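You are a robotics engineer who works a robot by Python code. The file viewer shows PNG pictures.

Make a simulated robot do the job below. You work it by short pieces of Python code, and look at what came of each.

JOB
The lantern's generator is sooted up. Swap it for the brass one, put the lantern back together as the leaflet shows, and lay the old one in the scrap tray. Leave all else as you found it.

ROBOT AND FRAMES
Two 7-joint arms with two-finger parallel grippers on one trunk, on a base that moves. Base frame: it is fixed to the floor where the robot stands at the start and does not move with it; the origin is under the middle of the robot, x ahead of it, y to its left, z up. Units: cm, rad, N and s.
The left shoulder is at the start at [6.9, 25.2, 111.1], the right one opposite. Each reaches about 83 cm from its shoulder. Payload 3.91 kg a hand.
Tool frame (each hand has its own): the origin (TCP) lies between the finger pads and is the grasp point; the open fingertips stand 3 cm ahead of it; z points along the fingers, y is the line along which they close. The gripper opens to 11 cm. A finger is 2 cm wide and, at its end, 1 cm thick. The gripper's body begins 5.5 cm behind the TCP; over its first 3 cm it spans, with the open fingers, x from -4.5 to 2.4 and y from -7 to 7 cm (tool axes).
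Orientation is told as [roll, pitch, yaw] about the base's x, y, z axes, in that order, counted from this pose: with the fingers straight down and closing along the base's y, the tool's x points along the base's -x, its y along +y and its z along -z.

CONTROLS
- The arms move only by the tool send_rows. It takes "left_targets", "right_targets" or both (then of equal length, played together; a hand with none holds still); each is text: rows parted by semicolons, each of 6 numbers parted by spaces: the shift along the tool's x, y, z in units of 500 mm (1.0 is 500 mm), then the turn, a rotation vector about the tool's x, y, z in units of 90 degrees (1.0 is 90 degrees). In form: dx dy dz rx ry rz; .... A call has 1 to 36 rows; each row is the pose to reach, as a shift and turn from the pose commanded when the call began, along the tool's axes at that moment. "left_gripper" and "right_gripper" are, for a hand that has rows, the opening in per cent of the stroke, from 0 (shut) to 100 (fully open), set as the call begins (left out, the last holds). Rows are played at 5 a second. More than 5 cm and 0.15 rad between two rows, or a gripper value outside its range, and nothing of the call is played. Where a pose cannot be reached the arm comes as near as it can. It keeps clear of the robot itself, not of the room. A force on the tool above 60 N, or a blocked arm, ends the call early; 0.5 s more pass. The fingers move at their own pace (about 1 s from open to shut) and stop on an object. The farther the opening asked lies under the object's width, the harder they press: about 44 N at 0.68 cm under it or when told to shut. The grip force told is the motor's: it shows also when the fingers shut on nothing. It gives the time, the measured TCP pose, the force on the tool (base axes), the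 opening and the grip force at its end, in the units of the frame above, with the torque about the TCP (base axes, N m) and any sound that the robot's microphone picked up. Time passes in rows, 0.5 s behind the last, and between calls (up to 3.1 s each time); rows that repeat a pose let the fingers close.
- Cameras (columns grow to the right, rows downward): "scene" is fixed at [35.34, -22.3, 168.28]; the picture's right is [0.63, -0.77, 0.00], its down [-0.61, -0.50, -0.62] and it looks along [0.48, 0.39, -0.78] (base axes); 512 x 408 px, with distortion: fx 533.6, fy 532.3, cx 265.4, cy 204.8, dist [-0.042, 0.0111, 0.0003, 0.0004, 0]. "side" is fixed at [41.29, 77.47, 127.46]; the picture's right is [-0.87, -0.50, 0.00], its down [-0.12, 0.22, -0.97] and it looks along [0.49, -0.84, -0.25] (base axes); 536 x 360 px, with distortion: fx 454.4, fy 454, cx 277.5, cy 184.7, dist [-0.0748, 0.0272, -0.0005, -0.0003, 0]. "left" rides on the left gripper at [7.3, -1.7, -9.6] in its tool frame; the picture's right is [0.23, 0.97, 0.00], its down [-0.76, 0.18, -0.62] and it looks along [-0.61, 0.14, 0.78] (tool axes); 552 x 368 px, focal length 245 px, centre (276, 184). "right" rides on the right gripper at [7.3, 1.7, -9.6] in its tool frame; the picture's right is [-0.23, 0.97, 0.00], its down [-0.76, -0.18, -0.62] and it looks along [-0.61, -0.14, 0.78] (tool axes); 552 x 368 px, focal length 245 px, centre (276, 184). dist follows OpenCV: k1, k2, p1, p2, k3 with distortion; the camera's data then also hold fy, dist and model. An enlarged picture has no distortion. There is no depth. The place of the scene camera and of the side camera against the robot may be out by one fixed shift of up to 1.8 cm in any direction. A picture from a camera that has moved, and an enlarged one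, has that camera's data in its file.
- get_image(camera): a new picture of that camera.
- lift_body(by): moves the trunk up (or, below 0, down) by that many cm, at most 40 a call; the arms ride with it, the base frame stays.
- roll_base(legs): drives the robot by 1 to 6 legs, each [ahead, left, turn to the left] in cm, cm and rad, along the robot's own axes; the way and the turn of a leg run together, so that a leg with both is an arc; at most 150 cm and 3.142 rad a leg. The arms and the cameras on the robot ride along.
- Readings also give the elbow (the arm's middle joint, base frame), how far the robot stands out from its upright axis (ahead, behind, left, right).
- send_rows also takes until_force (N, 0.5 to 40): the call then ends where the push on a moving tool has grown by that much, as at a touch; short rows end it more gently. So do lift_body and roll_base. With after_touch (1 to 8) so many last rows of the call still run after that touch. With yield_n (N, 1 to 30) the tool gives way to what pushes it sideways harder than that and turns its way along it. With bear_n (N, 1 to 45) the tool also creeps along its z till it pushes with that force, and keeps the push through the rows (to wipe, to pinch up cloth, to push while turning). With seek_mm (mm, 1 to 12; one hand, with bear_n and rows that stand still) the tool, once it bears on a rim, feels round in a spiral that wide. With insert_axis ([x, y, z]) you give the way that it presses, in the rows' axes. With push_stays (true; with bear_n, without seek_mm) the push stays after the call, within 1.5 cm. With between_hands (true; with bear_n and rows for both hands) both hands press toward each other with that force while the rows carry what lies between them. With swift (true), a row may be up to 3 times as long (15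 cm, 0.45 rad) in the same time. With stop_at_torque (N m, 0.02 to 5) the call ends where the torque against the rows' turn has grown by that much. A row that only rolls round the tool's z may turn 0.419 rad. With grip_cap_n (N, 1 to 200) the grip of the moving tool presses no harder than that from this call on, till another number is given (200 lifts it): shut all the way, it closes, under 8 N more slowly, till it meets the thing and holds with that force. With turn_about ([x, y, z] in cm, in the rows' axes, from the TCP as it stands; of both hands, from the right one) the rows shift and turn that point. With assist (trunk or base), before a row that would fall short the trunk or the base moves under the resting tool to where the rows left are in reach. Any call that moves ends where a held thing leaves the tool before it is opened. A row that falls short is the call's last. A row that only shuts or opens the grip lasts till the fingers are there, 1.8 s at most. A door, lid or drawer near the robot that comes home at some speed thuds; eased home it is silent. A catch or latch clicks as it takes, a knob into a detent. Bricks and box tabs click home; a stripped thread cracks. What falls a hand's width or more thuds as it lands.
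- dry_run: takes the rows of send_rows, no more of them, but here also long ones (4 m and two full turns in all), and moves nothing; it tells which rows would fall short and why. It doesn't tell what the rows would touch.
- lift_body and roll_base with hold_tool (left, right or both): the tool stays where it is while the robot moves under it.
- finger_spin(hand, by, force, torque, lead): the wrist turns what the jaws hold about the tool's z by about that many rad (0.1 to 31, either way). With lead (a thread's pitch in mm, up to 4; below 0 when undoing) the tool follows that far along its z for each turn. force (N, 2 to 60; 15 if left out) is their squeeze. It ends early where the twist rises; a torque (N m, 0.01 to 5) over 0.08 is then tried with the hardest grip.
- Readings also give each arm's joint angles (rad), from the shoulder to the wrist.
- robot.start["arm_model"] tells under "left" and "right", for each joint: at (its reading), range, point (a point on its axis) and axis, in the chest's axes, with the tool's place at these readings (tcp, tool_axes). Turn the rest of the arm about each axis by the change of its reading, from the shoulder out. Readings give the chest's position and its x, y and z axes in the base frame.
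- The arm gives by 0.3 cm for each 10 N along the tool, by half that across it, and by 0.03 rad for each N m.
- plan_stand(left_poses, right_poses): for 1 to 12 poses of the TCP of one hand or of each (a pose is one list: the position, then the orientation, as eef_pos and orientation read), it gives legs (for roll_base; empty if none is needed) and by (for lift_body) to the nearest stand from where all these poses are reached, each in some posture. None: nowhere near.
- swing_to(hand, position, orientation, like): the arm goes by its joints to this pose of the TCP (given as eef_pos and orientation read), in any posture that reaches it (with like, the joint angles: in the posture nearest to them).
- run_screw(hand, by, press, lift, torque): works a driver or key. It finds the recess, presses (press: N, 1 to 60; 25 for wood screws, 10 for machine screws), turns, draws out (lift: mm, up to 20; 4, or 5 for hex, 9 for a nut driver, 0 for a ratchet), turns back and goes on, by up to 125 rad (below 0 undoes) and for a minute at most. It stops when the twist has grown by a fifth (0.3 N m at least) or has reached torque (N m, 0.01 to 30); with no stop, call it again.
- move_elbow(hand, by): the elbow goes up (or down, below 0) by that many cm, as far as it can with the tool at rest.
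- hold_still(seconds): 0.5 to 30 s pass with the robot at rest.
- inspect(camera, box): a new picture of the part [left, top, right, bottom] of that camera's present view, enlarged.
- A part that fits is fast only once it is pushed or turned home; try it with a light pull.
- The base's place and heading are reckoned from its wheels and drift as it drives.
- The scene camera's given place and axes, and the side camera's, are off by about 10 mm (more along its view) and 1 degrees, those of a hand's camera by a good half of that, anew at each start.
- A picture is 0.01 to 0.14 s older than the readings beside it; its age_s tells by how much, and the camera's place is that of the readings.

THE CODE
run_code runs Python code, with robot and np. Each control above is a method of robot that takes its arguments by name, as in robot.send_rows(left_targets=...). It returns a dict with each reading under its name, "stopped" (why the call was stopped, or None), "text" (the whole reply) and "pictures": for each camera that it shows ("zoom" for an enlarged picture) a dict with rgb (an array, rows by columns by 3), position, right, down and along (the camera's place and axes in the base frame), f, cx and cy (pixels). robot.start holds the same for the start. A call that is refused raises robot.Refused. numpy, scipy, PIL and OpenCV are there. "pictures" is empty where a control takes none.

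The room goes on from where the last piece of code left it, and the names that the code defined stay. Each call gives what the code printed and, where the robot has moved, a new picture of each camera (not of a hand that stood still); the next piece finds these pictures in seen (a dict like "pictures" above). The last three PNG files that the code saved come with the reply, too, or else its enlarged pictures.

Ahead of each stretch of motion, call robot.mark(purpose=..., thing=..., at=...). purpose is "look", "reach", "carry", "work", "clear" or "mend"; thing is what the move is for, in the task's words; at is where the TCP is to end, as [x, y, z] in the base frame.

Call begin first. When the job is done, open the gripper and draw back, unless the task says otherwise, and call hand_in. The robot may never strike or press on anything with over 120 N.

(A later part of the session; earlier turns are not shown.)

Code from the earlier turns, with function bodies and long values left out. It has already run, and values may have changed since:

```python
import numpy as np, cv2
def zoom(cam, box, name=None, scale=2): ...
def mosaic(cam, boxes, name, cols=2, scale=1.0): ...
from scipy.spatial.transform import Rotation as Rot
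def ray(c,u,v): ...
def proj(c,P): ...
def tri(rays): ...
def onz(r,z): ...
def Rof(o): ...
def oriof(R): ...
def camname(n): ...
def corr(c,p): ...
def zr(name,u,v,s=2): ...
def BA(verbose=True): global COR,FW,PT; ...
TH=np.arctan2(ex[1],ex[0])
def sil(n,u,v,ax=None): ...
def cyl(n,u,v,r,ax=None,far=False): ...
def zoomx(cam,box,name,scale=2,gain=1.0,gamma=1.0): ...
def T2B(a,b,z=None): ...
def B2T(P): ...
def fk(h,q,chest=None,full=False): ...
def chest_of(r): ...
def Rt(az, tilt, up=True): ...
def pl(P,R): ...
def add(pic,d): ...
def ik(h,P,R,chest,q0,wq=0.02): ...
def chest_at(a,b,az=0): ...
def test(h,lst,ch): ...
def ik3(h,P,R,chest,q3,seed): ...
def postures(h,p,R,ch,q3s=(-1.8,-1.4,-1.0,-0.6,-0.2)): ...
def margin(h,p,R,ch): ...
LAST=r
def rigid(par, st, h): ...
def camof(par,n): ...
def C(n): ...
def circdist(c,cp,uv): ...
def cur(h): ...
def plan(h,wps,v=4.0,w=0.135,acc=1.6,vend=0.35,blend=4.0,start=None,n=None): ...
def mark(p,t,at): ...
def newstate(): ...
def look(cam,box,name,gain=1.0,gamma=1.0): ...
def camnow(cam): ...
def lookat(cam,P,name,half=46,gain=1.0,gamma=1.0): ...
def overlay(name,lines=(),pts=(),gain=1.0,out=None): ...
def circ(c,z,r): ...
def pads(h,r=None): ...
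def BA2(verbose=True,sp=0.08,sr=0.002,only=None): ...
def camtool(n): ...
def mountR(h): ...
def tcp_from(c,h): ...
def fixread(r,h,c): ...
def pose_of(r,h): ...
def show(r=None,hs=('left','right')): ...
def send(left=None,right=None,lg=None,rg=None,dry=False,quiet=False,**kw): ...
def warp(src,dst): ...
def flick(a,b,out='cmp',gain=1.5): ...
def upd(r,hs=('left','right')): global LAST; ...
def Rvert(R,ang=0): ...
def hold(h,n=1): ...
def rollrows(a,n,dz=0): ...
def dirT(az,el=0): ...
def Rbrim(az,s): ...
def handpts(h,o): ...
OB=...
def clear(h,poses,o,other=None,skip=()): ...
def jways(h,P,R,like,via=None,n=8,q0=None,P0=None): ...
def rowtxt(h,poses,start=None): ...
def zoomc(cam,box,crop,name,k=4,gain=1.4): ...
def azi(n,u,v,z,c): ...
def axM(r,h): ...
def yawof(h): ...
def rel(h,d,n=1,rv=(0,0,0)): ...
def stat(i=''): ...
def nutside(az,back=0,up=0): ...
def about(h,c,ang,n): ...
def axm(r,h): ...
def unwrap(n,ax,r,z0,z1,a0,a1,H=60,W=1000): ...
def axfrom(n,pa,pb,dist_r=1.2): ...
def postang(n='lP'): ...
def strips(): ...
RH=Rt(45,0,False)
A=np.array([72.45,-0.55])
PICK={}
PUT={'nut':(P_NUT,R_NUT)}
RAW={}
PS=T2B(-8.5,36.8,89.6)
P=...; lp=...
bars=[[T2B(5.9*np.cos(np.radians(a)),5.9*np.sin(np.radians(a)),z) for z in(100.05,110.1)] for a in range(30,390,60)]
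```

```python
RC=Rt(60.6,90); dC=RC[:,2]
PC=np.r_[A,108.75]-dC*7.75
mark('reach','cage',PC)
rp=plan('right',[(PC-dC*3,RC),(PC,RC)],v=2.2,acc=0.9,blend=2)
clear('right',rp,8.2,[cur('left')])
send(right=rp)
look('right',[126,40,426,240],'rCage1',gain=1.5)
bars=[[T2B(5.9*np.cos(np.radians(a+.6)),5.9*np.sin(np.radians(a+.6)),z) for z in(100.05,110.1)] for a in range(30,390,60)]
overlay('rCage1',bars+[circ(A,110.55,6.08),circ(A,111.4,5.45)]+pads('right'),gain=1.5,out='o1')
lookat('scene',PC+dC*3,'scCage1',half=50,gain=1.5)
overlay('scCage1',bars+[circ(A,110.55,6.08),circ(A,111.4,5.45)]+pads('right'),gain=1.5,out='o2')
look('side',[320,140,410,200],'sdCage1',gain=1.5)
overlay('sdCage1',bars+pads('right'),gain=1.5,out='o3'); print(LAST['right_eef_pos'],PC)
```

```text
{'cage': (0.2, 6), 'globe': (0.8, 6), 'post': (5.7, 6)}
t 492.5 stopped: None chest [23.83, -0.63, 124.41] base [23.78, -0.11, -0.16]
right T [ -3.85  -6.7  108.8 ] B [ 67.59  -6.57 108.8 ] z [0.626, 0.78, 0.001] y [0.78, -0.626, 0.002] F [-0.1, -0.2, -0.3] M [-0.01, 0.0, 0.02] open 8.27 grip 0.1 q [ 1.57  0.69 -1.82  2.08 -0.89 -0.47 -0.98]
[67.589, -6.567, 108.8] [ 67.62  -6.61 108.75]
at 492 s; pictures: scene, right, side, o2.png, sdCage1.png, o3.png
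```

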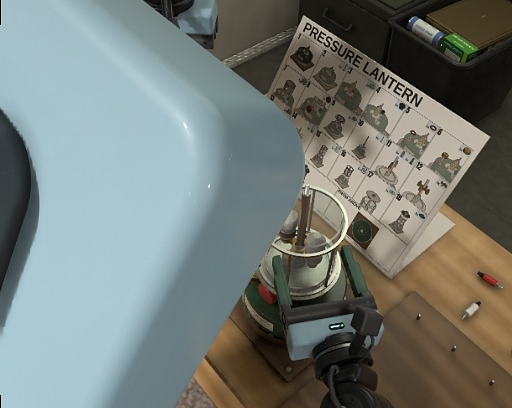

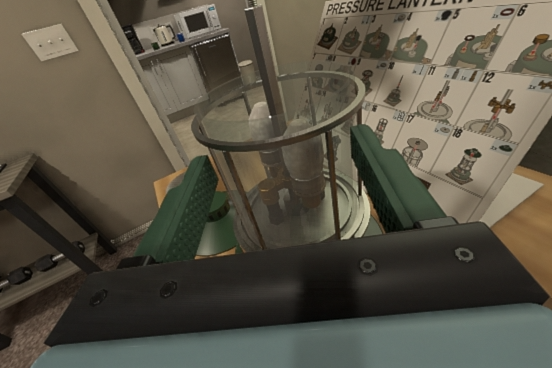

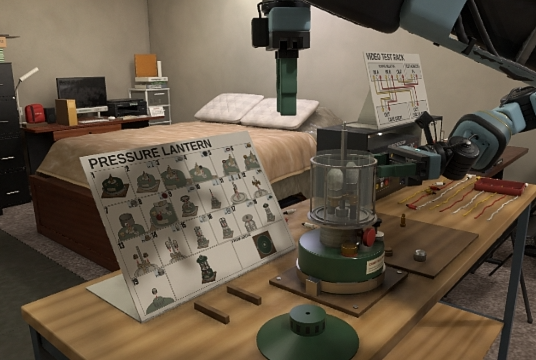

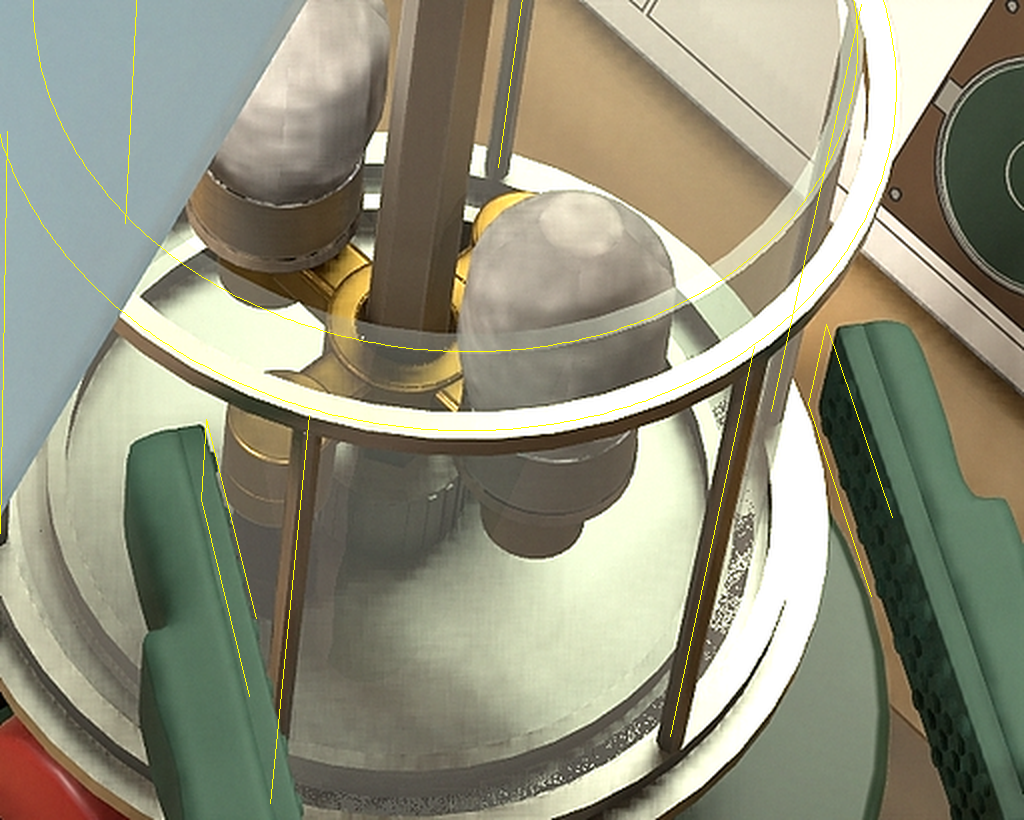

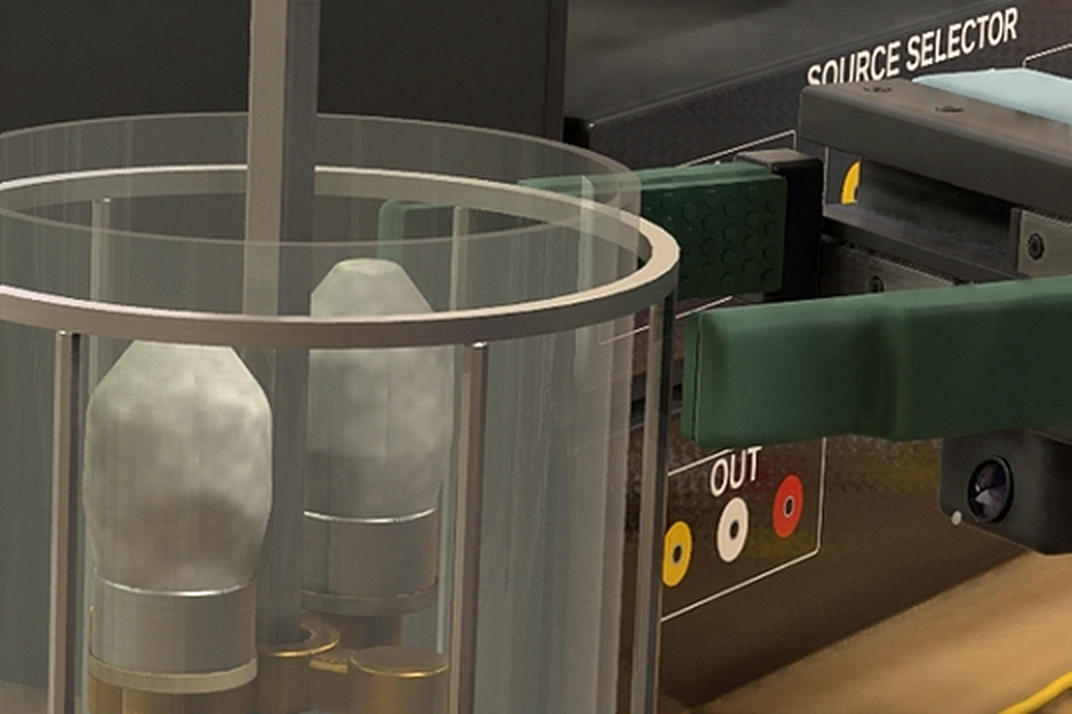

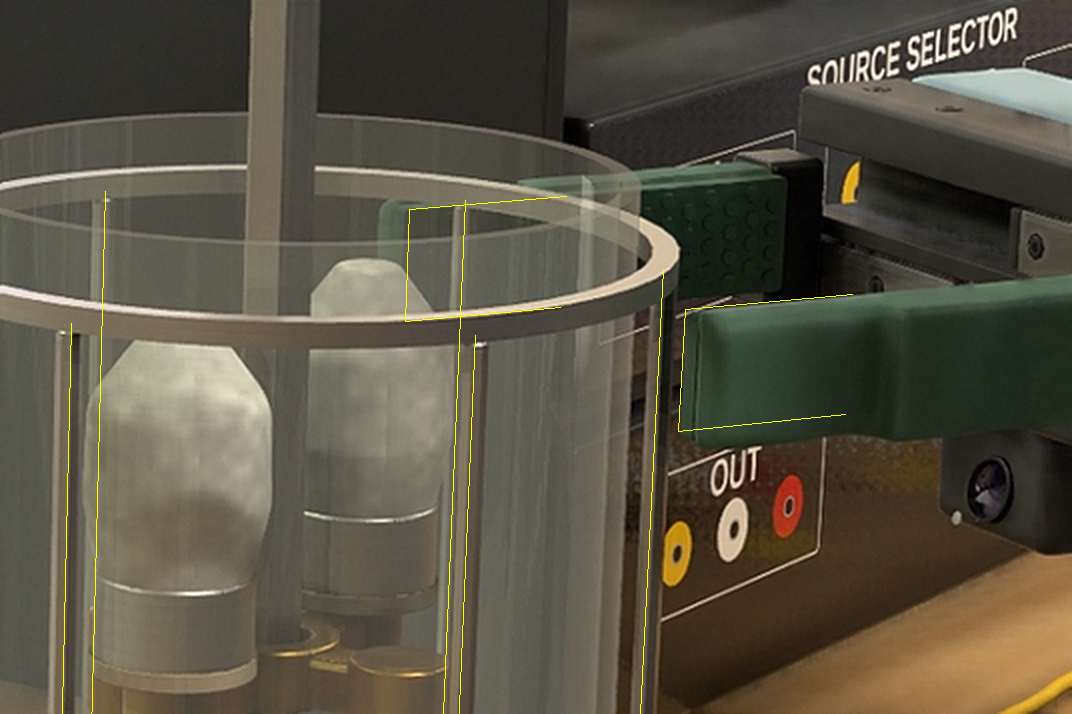

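```python
mark('reach','cage',cur('right')[0])
upd(robot.send_rows(right_targets='0 0 0 0 0 0',right_gripper=0,grip_cap_n=10)); show(hs=['right'])
look('right',[126,40,426,240],'rCage2',gain=1.5)
lookat('scene',PC+dC*3,'scCage2',half=50,gain=1.3)
look('side',[320,140,410,200],'sdCage2',gain=1.5)
```

```text
t 494.4 stopped: None chest [23.84, -0.63, 124.4] base [23.78, -0.11, -0.16]
right T [ -3.85  -6.7  108.8 ] B [ 67.59  -6.57 108.8 ] z [0.627, 0.779, 0.002] y [0.779, -0.627, 0.002] F [-0.7, 0.4, 0.1] M [0.04, -0.01, 0.02] open 6.26 grip 12.6 q [ 1.57  0.69 -1.83  2.08 -0.89 -0.47 -0.98]
['left_mean force: [0.07, -0.08, -0.02]', 'right_mean force: [-0.07, 0.24, -0.12]']
at 494 s; pictures: scene, right, side, rCage2.png, scCage2.png, sdCage2.png
```

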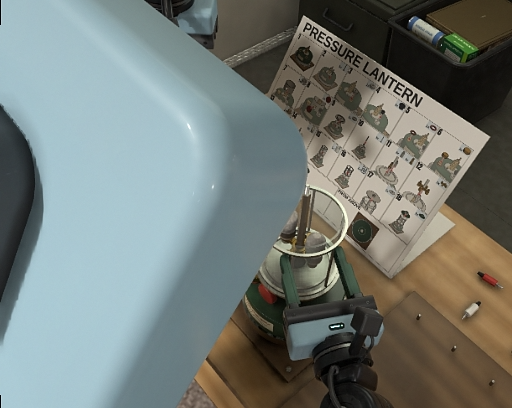

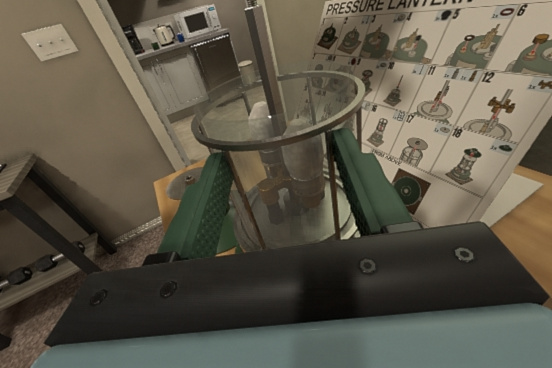

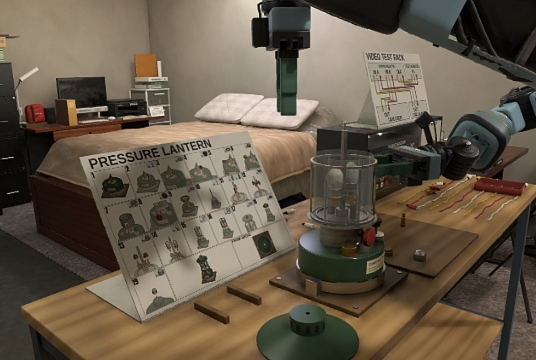

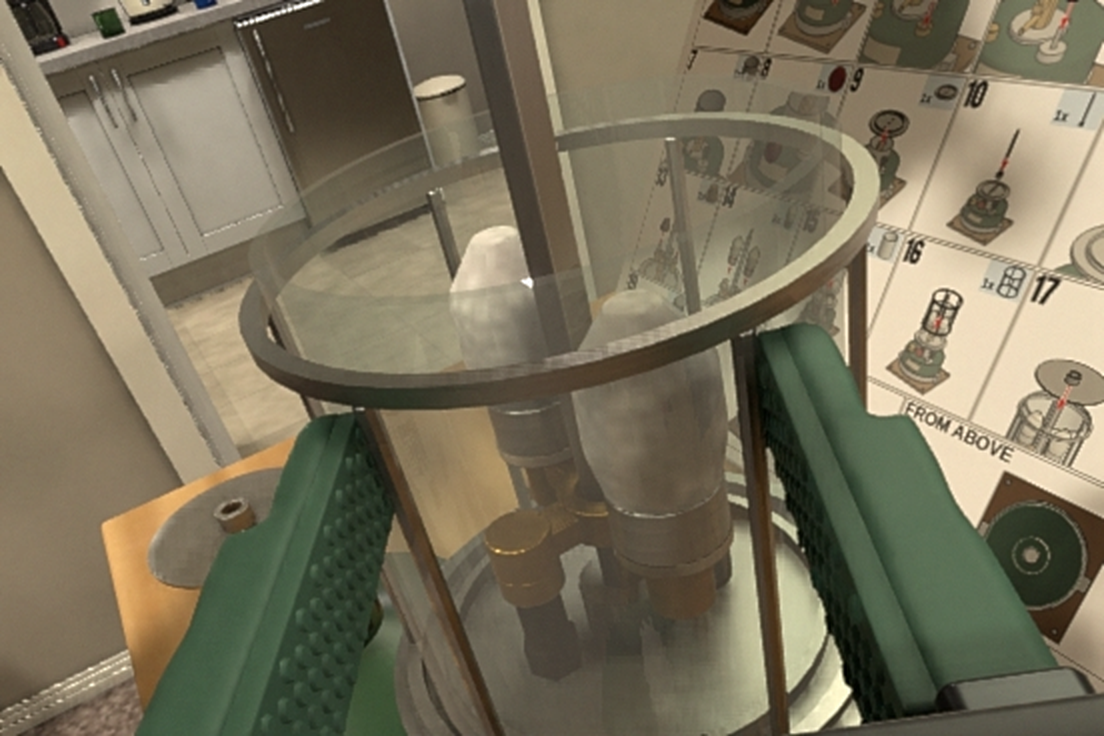

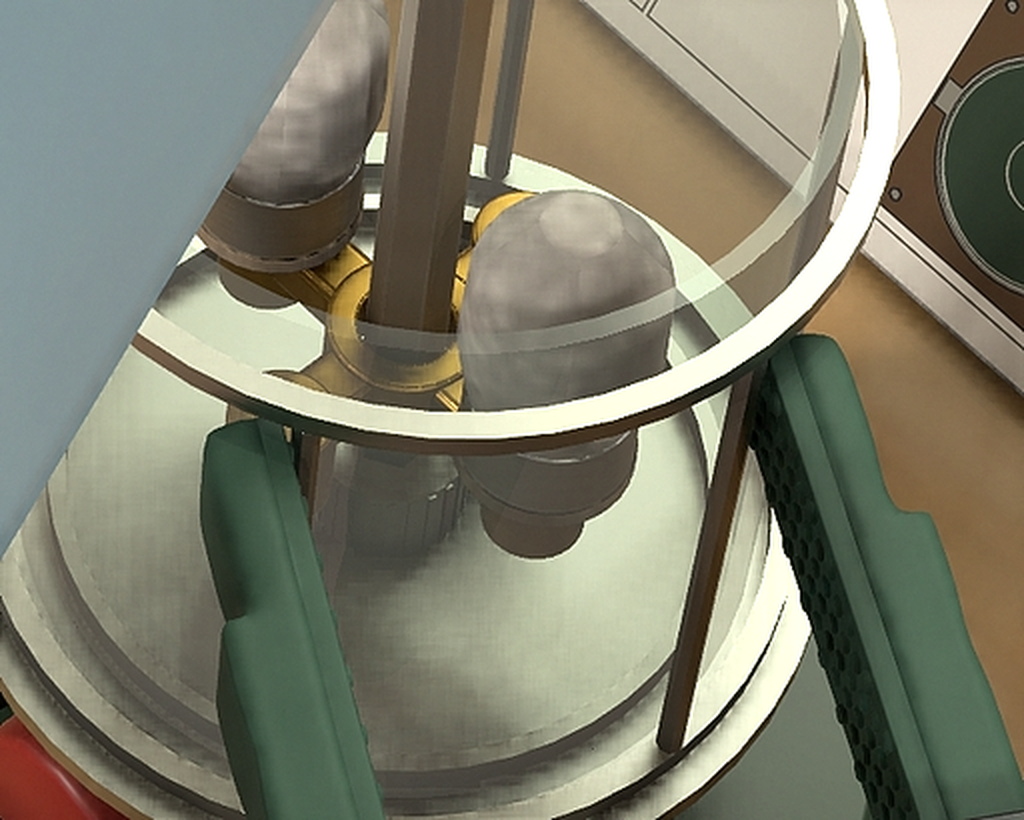

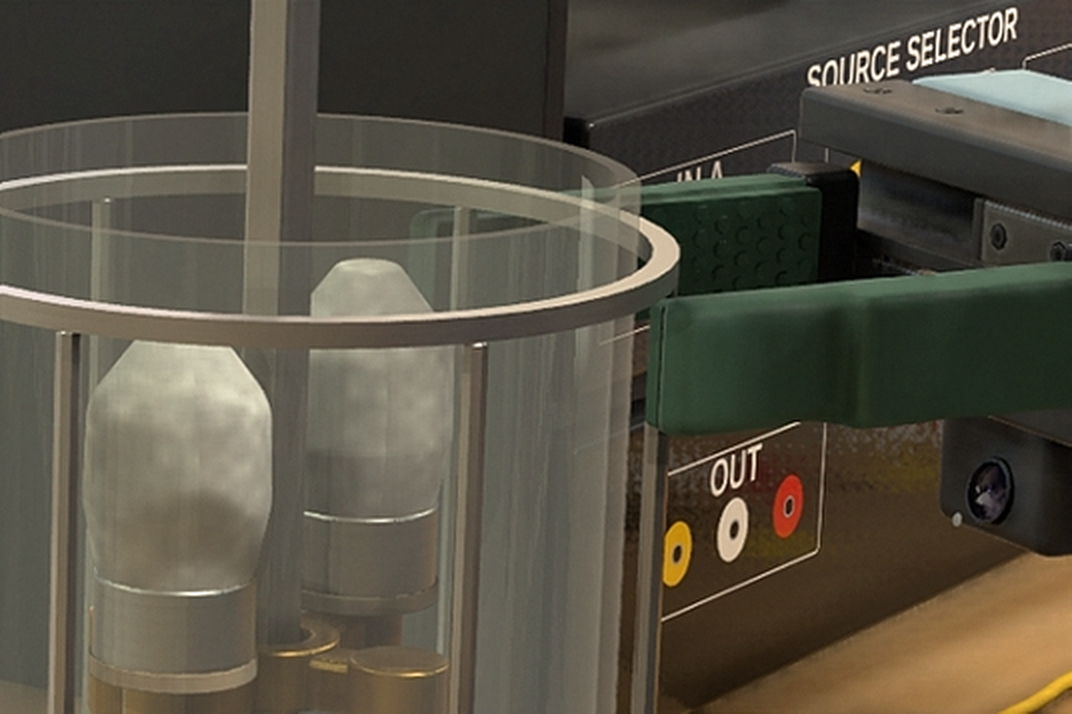

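```python
PICK['cage']=cur('right'); RAW['cage']=(LAST['right_eef_pos'],LAST['right_orientation']); print(RAW['cage'])
mark('carry','cage',PC+[0,0,19.5])
rows='0 0 0 0 0 0; 0 0 0 0 0 0; '+'; '.join(rel('right',[0,0,z]) for z in (0.3,0.9,1.8,2.8,3.6,4.0))
upd(robot.send_rows(right_targets=rows,right_gripper=0,grip_cap_n=40)); show(hs=['right'])
look('right',[126,40,426,240],'rCage3',gain=1.5)
look('side',[295,120,415,235],'sdCage3',gain=1.5)
flick('rCage2','rCage3') if False else None
overlay('sdCage3',[circ(A,114.55,6.08),circ(A,111.4,5.45),circ(A,103.6,6.08)],gain=1.5,out='o2')
```

```text
([67.593, -6.566, 108.804], [2.11, 1.568, -0.138])
t 496.5 stopped: None chest [23.85, -0.63, 124.4] base [23.78, -0.11, -0.16]
right T [ -3.94  -6.8  112.65] B [ 67.48  -6.65 112.65] z [0.626, 0.78, -0.002] y [0.78, -0.626, 0.003] F [0.1, 0.9, -1.3] M [0.0, 0.05, -0.02] open 6.23 grip 43.2 q [ 1.69  0.7  -1.84  2.14 -0.73 -0.48 -1.03]
at 496 s; pictures: scene, right, side, rCage3.png, sdCage3.png, o2.png
```

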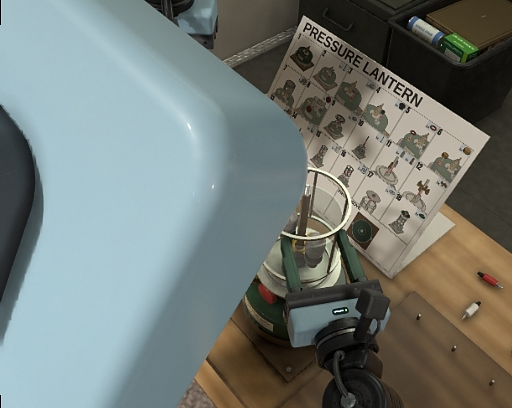

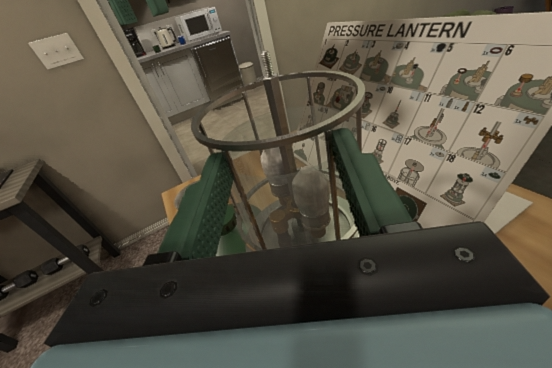

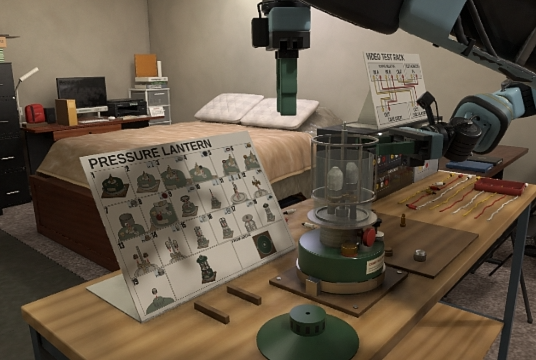

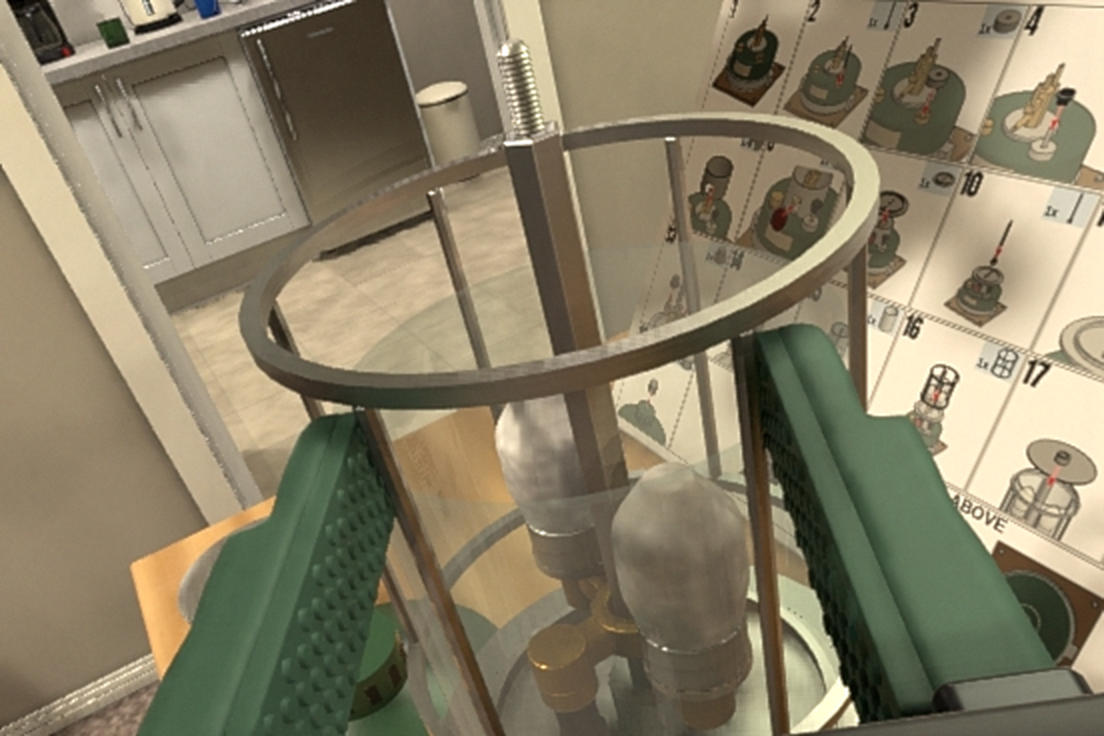

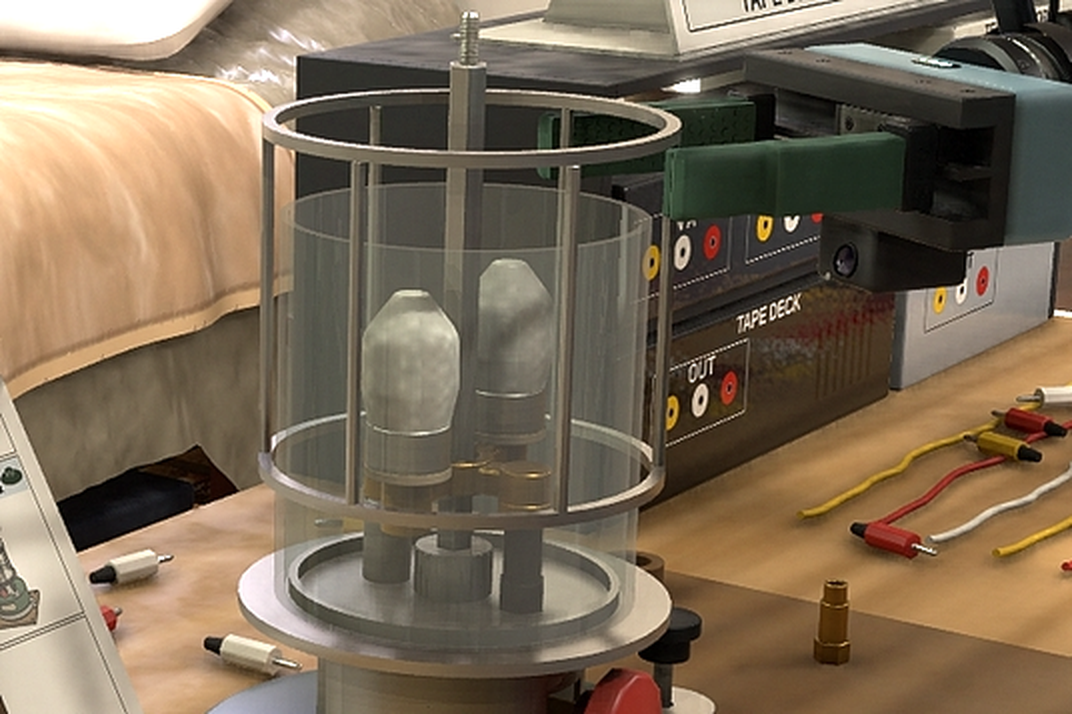

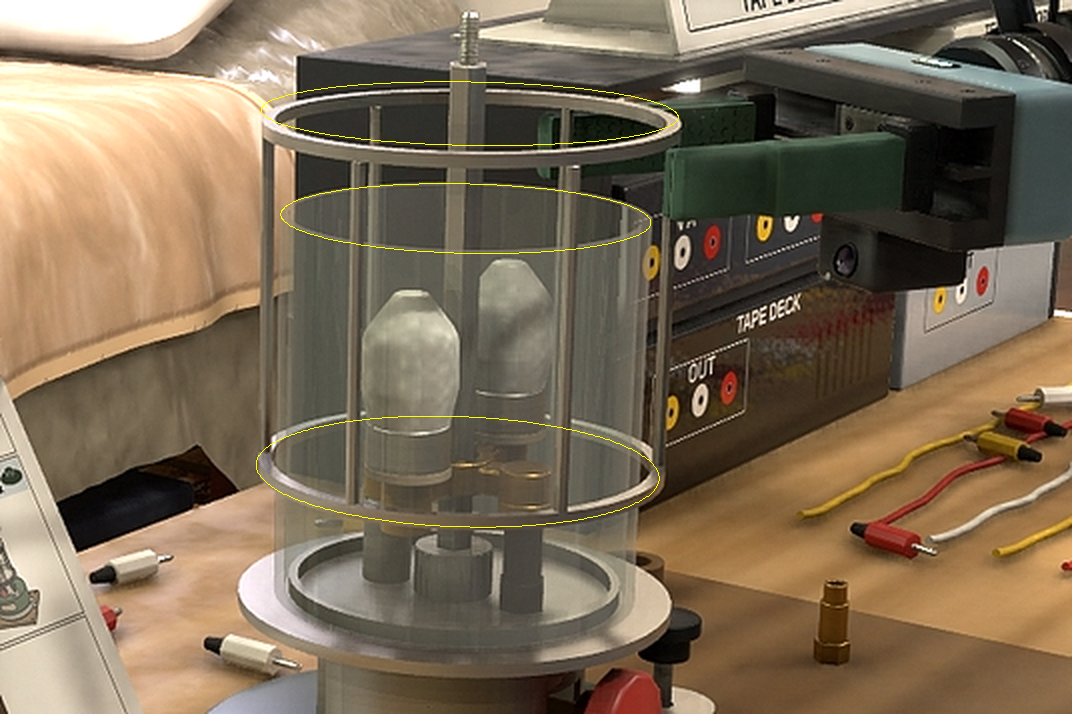

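```python
ch=chest_of(LAST)
def cagepose(a,b,z,az):
    R=Rt(az,90); return (T2B(a,b,z)-R[:,2]*7.75,R)
for az in (30,40,50):
    p,R=cagepose(6,-22,95.8,az); print(az); postures('right',B2T(p),R,ch,q3s=(-1.8,-1.4))
OB.pop('cage',None); OB['brass']=(3.1,-35.3,0.8,86.6,90.15); OB['peg']=(-2.3,-16,1.2,86.6,88.5)
P,R=cur('right'); P0=PICK['cage'][0]
rp=plan('right',[(P0+[0,0,20.6],RC),cagepose(5,-19,127.5,45),cagepose(6,-22,108,40),cagepose(6,-22,97.0,40)],v=3.6,acc=0.9,blend=[3,7,4])
for p,R in rp:
    c=B2T(p+R[:,2]*7.75); print('%.1f %.1f r %.1f bottom %.1f'%(c[0],c[1],np.hypot(c[0],c[1]),c[2]-9.2),end=' | ')
clear('right',rp,6.2,[cur('left')]); print(len(rp))
r=send(right=rp,dry=True)
```

```text
30
    [ 1.2   0.98 -1.8   1.97 -1.18 -0.81 -0.87] True [1.96 0.81 2.27] True e0.00 [-29. -59. 112.]
    [ 0.88  0.98 -1.4   1.97 -1.21 -0.63 -0.98] True [1.93 0.63 2.17] True e0.00 [-33. -59. 108.]
40
    [ 1.24  1.02 -1.8   1.87 -1.51 -0.63 -0.51] True [1.63 0.63 2.63] True e0.00 [-30. -60. 113.]
    [ 0.92  1.03 -1.4   1.87 -1.63 -0.46 -0.51] True [1.51 0.46 2.63] True e0.00 [-33. -60. 109.]
50
    [ 1.28  1.02 -1.8   1.74 -1.99 -0.58 -0.01] True [1.15 0.58 3.13] False e0.00 [-29. -60. 114.]
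    [ 0.98  1.03 -1.4   1.74 -2.28 -0.44  0.17] True [ 0.86  0.44 -2.97] True e0.00 [-32. -60. 110.]
-0.1 -0.1 r 0.1 bottom 104.2 | -0.1 -0.0 r 0.1 bottom 105.9 | -0.1 -0.0 r 0.1 bottom 108.4 | -0.1 -0.0 r 0.1 bottom 111.7 | -0.1 0.0 r 0.1 bottom 115.2 | 0.0 -0.2 r 0.2 bottom 118.6 | 0.6 -2.2 r 2.3 bottom 119.9 | 1.6 -5.8 r 6.0 bottom 119.6 | 2.5 -9.5 r 9.8 bottom 119.2 | 3.5 -13.1 r 13.6 bottom 118.8 | 4.3 -16.1 r 16.7 bottom 117.7 | 4.9 -18.3 r 18.9 bottom 115.8 | 5.2 -19.7 r 20.3 bottom 113.1 | 5.4 -20.3 r 21.0 bottom 109.7 | 5.6 -20.9 r 21.6 bottom 106.2 | 5.8 -21.4 r 22.2 bottom 102.7 | 5.9 -21.8 r 22.6 bottom 99.2 | 6.0 -22.0 r 22.8 bottom 96.0 | 6.0 -22.0 r 22.8 bottom 93.3 | 6.0 -22.0 r 22.8 bottom 91.2 | 6.0 -22.0 r 22.8 bottom 89.5 | 6.0 -22.0 r 22.8 bottom 88.4 | 6.0 -22.0 r 22.8 bottom 87.8 | {'globe': (1.1, 0), 'post': (5.1, 2), 'brass': (3.1, 22), 'table': (4.8, 22)}
23
dry 23 every row is in reach
at 496 s; pictures: scene, side
```

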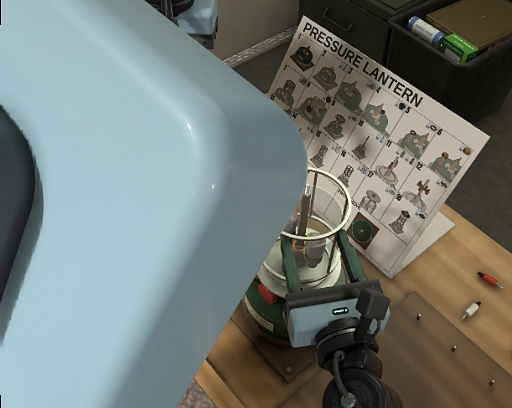

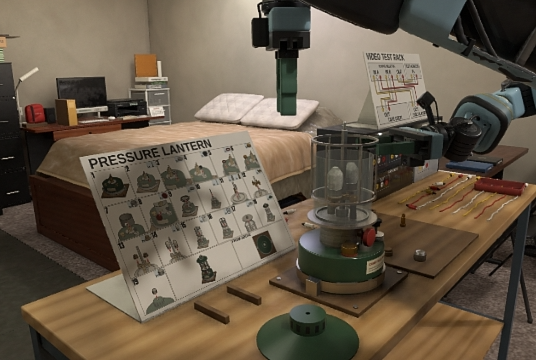

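```python
P,R=cur('right')
first=[(np.r_[P0[:2]*0.7+P[:2]*0.3,P[2]+z],RC) for z in (0.6,1.8,3.4,5.2,7.1)]
rp=first+plan('right',[(P0+[0,0,20.6],RC),cagepose(5,-19,127.5,45),cagepose(6,-22,108,40),cagepose(6,-22,96.8,40)],v=3.6,acc=1.1,blend=[3,7,4],start=first[-1],vend=0.5)[0:]
# keep the speed up at the joint of the two parts
rp=first+rp[1:]
print([round(float(np.linalg.norm(rp[i+1][0]-rp[i][0])),1) for i in range(len(rp)-1)])
mark('carry','cage',cagepose(6,-22,95.8,40)[0])
send(right=rp)
lookat('scene',T2B(6,-22,90),'scCageDn',half=70,gain=1.3)
look('side',[295,135,415,235],'sdGl0',gain=1.5)
```

```text
[1.2, 1.6, 1.8, 1.9, 5.3, 1.6, 1.8, 1.9, 1.0, 2.1, 3.1, 2.8, 2.8, 3.5, 3.5, 3.3, 2.9, 2.8, 3.1, 3.5, 3.5, 3.5, 3.5, 3.3, 2.7, 2.1, 1.4, 0.8]
Traceback (most recent call last):
  File "code103", line 8, in <module>
    send(right=rp)
    ~~~~^^^^^^^^^^
  File "code38", line 26, in send
    upd(robot.send_rows(**a,**kw))
        ~~~~~~~~~~~~~~~^^^^^^^^^^
Refused: row 6 steps farther than a row can; nothing moved
at 496 s; pictures: scene, side
```

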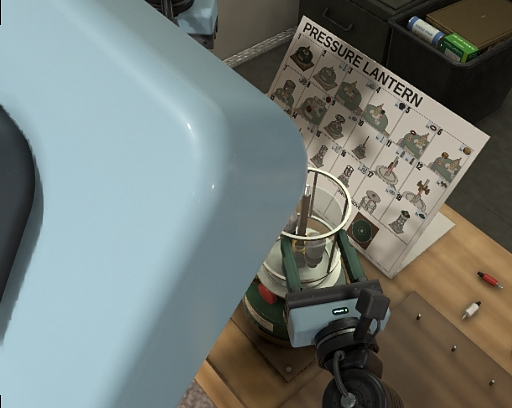

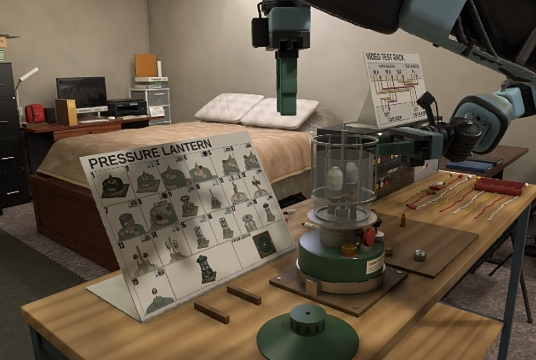

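```python
def planv(h,wps,vfun,v=4.0,w=0.135,acc=1.2,vend=0.35,blend=4.0,start=None):
    """as plan, with a speed limit (cm per row) that depends on the place"""
    N=600
    dense=plan(h,wps,v=v,w=w,acc=1e6,vend=v,blend=blend,start=start,n=N)
    dense=[start or cur(h)]+dense; K=v/w
    ds=np.array([max(np.linalg.norm(dense[i+1][0]-dense[i][0]),K*Rot.from_matrix(dense[i][1].T@dense[i+1][1]).magnitude(),1e-6) for i in range(N)])
    sp=np.array([min(v,vfun(p)) for p,_ in dense]); sp[0]=min(sp[0],vend); sp[-1]=min(sp[-1],vend)
    for i in range(N): sp[i+1]=min(sp[i+1],np.sqrt(sp[i]**2+2*acc*ds[i]))
    for i in range(N,0,-1): sp[i-1]=min(sp[i-1],np.sqrt(sp[i]**2+1.2*acc*ds[i-1]))
    T=np.r_[0,np.cumsum(ds/((sp[1:]+sp[:-1])/2))]; M=int(np.ceil(T[-1]))
    return [dense[int(round(np.interp(T[-1]*k/M,T,np.arange(N+1))))] for k in range(1,M+1)]
def steps(ps,h):
    ps=[cur(h)]+list(ps); print(len(ps)-1,'rows',[round(float(np.linalg.norm(ps[i+1][0]-ps[i][0])),1) for i in range(len(ps)-1)])
near=lambda p:np.hypot(*(p[:2]-P0[:2]))<1.5
rp=planv('right',[(P0+[0,0,20.6],RC),cagepose(5,-19,127.5,45),cagepose(6,-22,108,40),cagepose(6,-22,96.8,40)],lambda p:1.8 if near(p) and p[2]<121 else 9,v=3.6,blend=[3,7,4])
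steps(rp,'right')
for p,R in rp:
    c=B2T(p+R[:,2]*7.75); print('r %.1f bottom %.1f'%(np.hypot(c[0],c[1]),c[2]-9.2),end=' | ')
```

```text
23 rows [0.9, 1.8, 1.8, 1.8, 1.9, 2.1, 3.2, 3.3, 3.5, 3.5, 3.5, 3.5, 3.5, 3.4, 3.6, 3.5, 3.5, 3.6, 3.4, 2.7, 2.1, 1.4, 0.7]
r 0.1 bottom 104.3 | r 0.1 bottom 106.1 | r 0.1 bottom 107.8 | r 0.1 bottom 109.6 | r 0.1 bottom 111.5 | r 0.1 bottom 113.5 | r 0.1 bottom 116.7 | r 1.5 bottom 119.8 | r 5.3 bottom 119.7 | r 9.1 bottom 119.3 | r 12.9 bottom 118.9 | r 16.5 bottom 117.8 | r 19.3 bottom 115.3 | r 20.6 bottom 112.0 | r 21.2 bottom 108.5 | r 21.8 bottom 105.0 | r 22.3 bottom 101.5 | r 22.7 bottom 97.9 | r 22.8 bottom 94.5 | r 22.8 bottom 91.8 | r 22.8 bottom 89.7 | r 22.8 bottom 88.3 | r 22.8 bottom 87.6 |
at 496 s; pictures: none, as the robot has not moved
```

```python
mark('carry','cage',cagepose(6,-22,95.8,40)[0])
send(right=rp)
if not LAST['stopped']:
    upd(robot.send_rows(right_targets=rel('right',[0,0,-1.8],8),until_force=2.0)); show(hs=['right'])
lookat('scene',T2B(6,-22,90),'scCageDn',half=70,gain=1.3)
look('right',[126,40,426,240],'rCage4',gain=1.5)
look('side',[295,135,435,275],'sdGl0',gain=1.5)
```

```text
t 501.6 stopped: None chest [23.78, -0.62, 124.39] base [23.78, -0.11, -0.16]
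right T [  0.09 -26.86  96.83] B [ 68.26 -27.1   96.83] z [0.859, 0.513, -0.0] y [0.513, -0.859, -0.004] F [0.4, 0.5, -0.9] M [-0.04, 0.08, 0.03] open 6.23 grip 43.4 q [ 1.33  1.02 -1.89  1.9  -1.46 -0.66 -0.52]
t 503.3 stopped: stopped in row 6 (right hand): the force on the tool changed by as much as was asked; the commanded pose now lies on the row's line, as far along as the tool got chest [23.78, -0.62, 124.38] base [23.78, -0.11, -0.16]
right T [  0.23 -26.86  95.79] B [ 68.4  -27.12  95.79] z [0.858, 0.514, 0.004] y [0.514, -0.858, -0.001] F [0.9, 0.7, 0.8] M [-0.08, -0.08, 0.0] open 6.23 grip 43.0 q [ 1.31  1.01 -1.89  1.87 -1.49 -0.68 -0.51]
["stopped in row 6 (right hand): the force on the tool changed by as much as was asked; the commanded pose now lies on the row's line, as far along as the tool got"]
at 503 s; pictures: scene, right, side, scCageDn.png, rCage4.png, sdGl0.png
```

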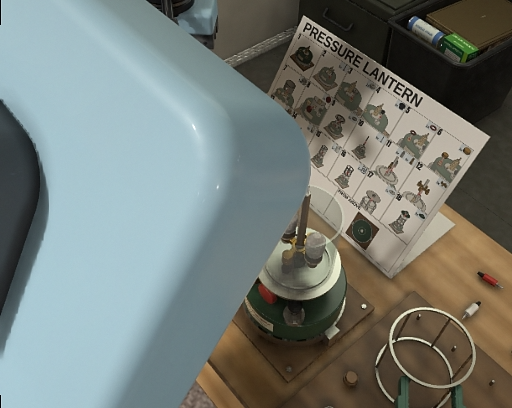

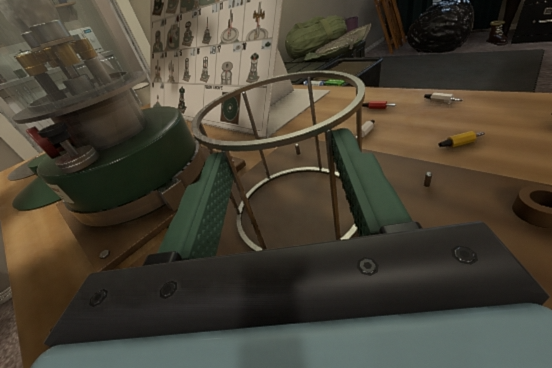

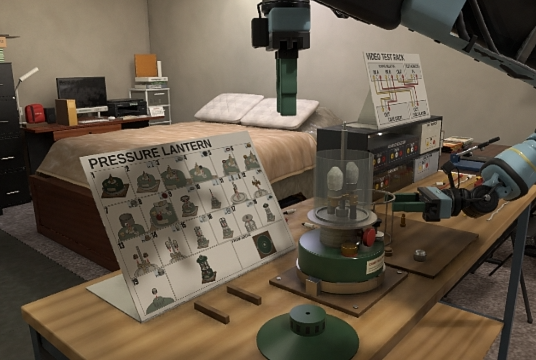

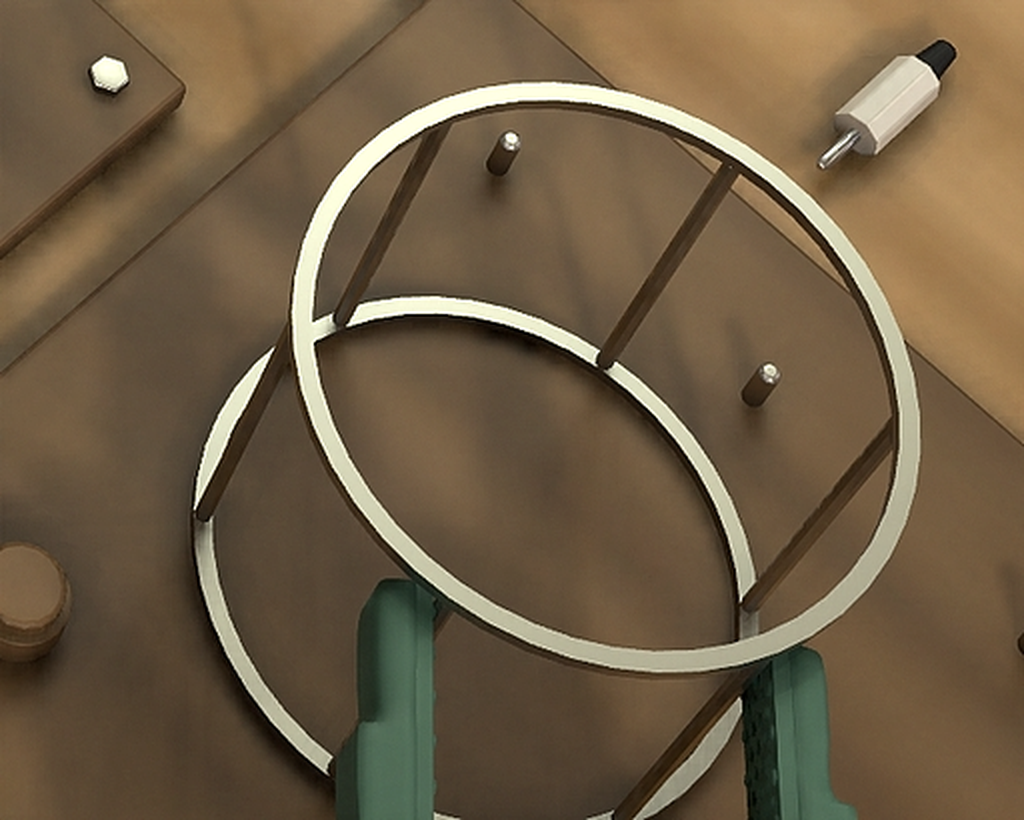

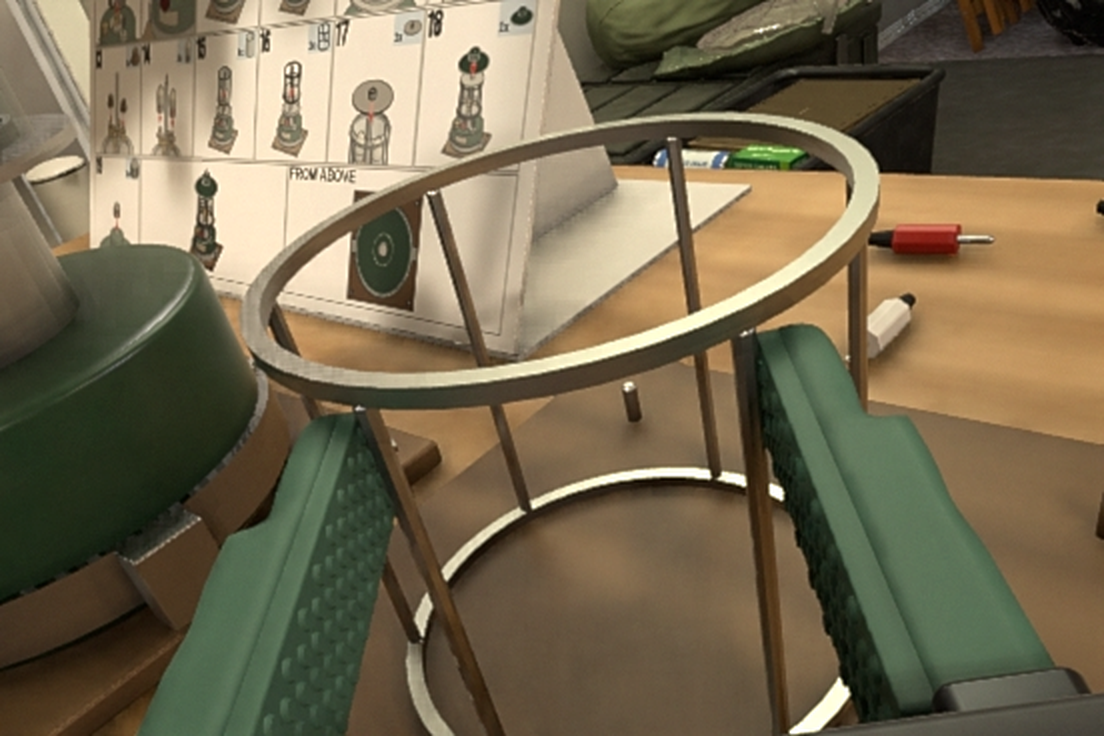

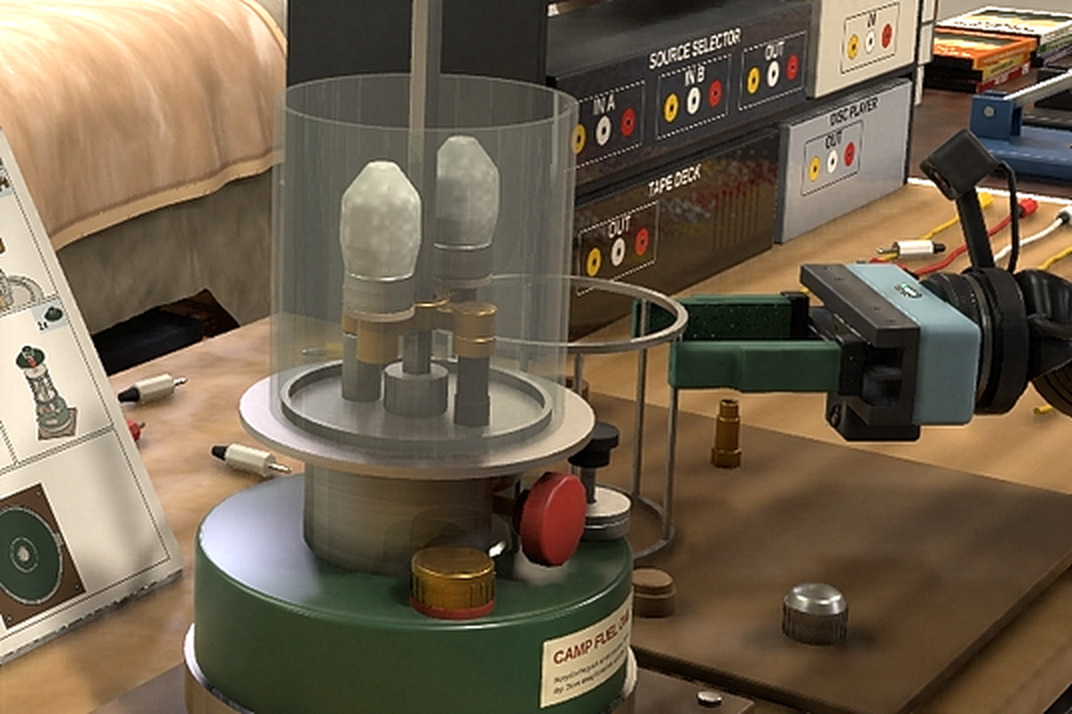

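```python
PUT['cage']=cur('right'); RAW['cageput']=(LAST['right_eef_pos'],LAST['right_orientation'])
P,R=cur('right'); t=B2T(P+R[:,2]*7.75); OB['cageT']=(t[0],t[1],6.1,86.6,97.6); print(t)
ch=chest_of(LAST)
RG=Rt(25,60); G=T2B(-2.3,0,101.5); PRW=G-RG[:,2]*15
postures('right',B2T(PRW),RG,ch,q3s=(-1.8,-1.4)); postures('right',B2T(G-RG[:,2]*2.3),RG,ch,q3s=(-1.8,-1.4))
rp=hold('right',2)+plan('right',[(P-R[:,2]*6+[0,0,0.7],None),(PRW,RG)],v=3.6,blend=3)
RGL=Rt(90,0,False); PG=T2B(-5.28,0.02,112.6)
postures('left',B2T(PG),RGL,ch,q3s=(-1.8,-1.4)); postures('left',B2T(PG)+[0,0,20.5],RGL,ch,q3s=(-1.8,-1.4)); postures('left',np.array([1.7,36.5,99]),RGL,ch,q3s=(-1.8,))
lp=plan('left',[(PG+[0,0,8],RGL),(PG+[0,0,0],RGL)],v=3.0,blend=3.5,acc=1.2)
clear('right',rp,8.2,[lp[-1]]); clear('left',lp,2.7,[rp[-1]])
r=send(left=lp,right=rp,dry=True)
```

```text
[  6.15 -21.86  95.82]
    [ 1.8   0.25 -1.8   2.45  0.38 -1.67 -1.34] True [-2.76  1.67  1.81] True e0.00 [-13. -38. 124.]
    [ 1.24  0.26 -1.4   2.45  0.13 -1.82 -1.9 ] True [-3.02  1.82  1.24] False e0.00 [-18. -39. 107.]
    [ 1.63  0.22 -1.8   2.03  0.24 -1.35 -1.51] True [-2.9   1.35  1.63] False e0.00 [-14. -38. 118.]
    [ 1.19  0.24 -1.4   2.03  0.07 -1.42 -1.96] True [-3.07  1.42  1.18] False e0.00 [-19. -38. 106.]
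    [ 2.16  0.43 -1.8   1.78  1.89 -1.44  2.86] True [-1.25  1.44 -0.28] True e0.00 [-16.  29. 135.]
    [ 1.84  0.44 -1.4   1.78  1.65 -1.75  2.92] True [-1.49  1.75 -0.22] True e0.00 [-15.  29. 126.]
    [ 2.54  0.33 -1.8   1.42  2.27 -1.72  2.63] True [-0.87  1.72 -0.51] True e0.00 [-22.  25. 146.]
    [ 2.28  0.33 -1.4   1.42  2.01 -1.95  2.78] True [-1.13  1.95 -0.36] True e0.00 [-18.  25. 140.]
    [ 1.82  1.07 -1.8   1.46  1.61 -1.37  1.96] True [-1.53  1.37 -1.19] True e0.00 [-27.  45. 124.]
{'brass': (2.1, 0), 'cageT': (0.2, 1), 'table': (3.5, 1), 'other': (4.8, 13)}
{'globe': (-1.8, 12), 'post': (0.7, 12), 'other': (5.1, 12)}
dry 15 right hand would fall short: row 11 (row 11: joint 4 at its end (1 is at the shoulder); short by 1.2 cm and 0.017 rad; another posture of the arm reaches the last pose; with assist the robot looks for a place from which the rows are in reach)
at 503 s; pictures: scene, side
```

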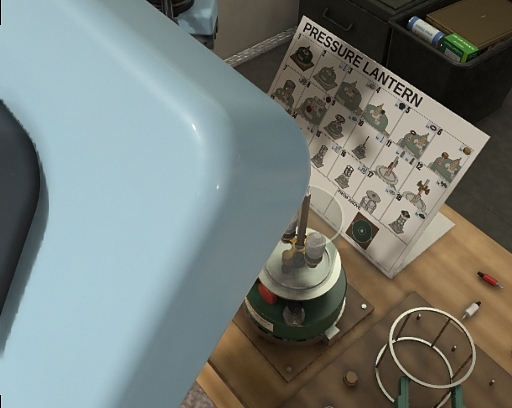

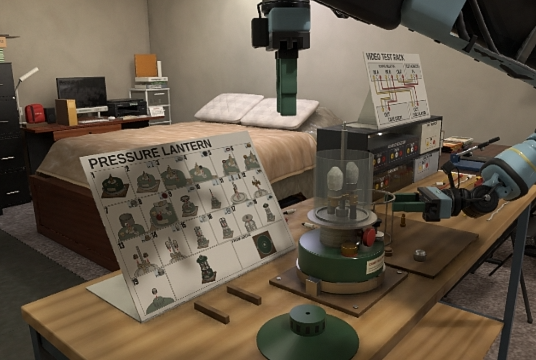

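```python
RW=Rt(40,66); PRW=T2B(-8.8,-11.5,107)
postures('right',B2T(PRW),RW,ch,q3s=(-1.8,-1.4))
P,R=cur('right')
rp=hold('right',2)+plan('right',[(P-R[:,2]*5.5+[0,0,0.9],None),(T2B(-8,-20,104),Rt(40,74)),(PRW,RW)],v=3.6,blend=3)
clear('right',rp,8.2,[lp[-1]]); clear('left',lp,2.7,[rp[-1]])
r=send(left=lp,right=rp,dry=True)
```

```text
[ 1.65  0.73 -1.8   2.44  0.1  -1.04 -1.68] True [-3.05  1.04  1.47] False e0.00 [-20. -53. 119.]
    [ 1.26  0.74 -1.4   2.44  0.18 -1.08 -2.03] True [-2.96  1.08  1.11] False e0.00 [-23. -53. 111.]
{'globe': (5.5, 12), 'brass': (2.1, 0), 'cageT': (0.2, 1), 'table': (3.5, 1), 'other': (5.6, 12)}
{'globe': (-1.8, 12), 'post': (0.7, 12)}
dry 13 every row is in reach
at 503 s; pictures: scene, side
```

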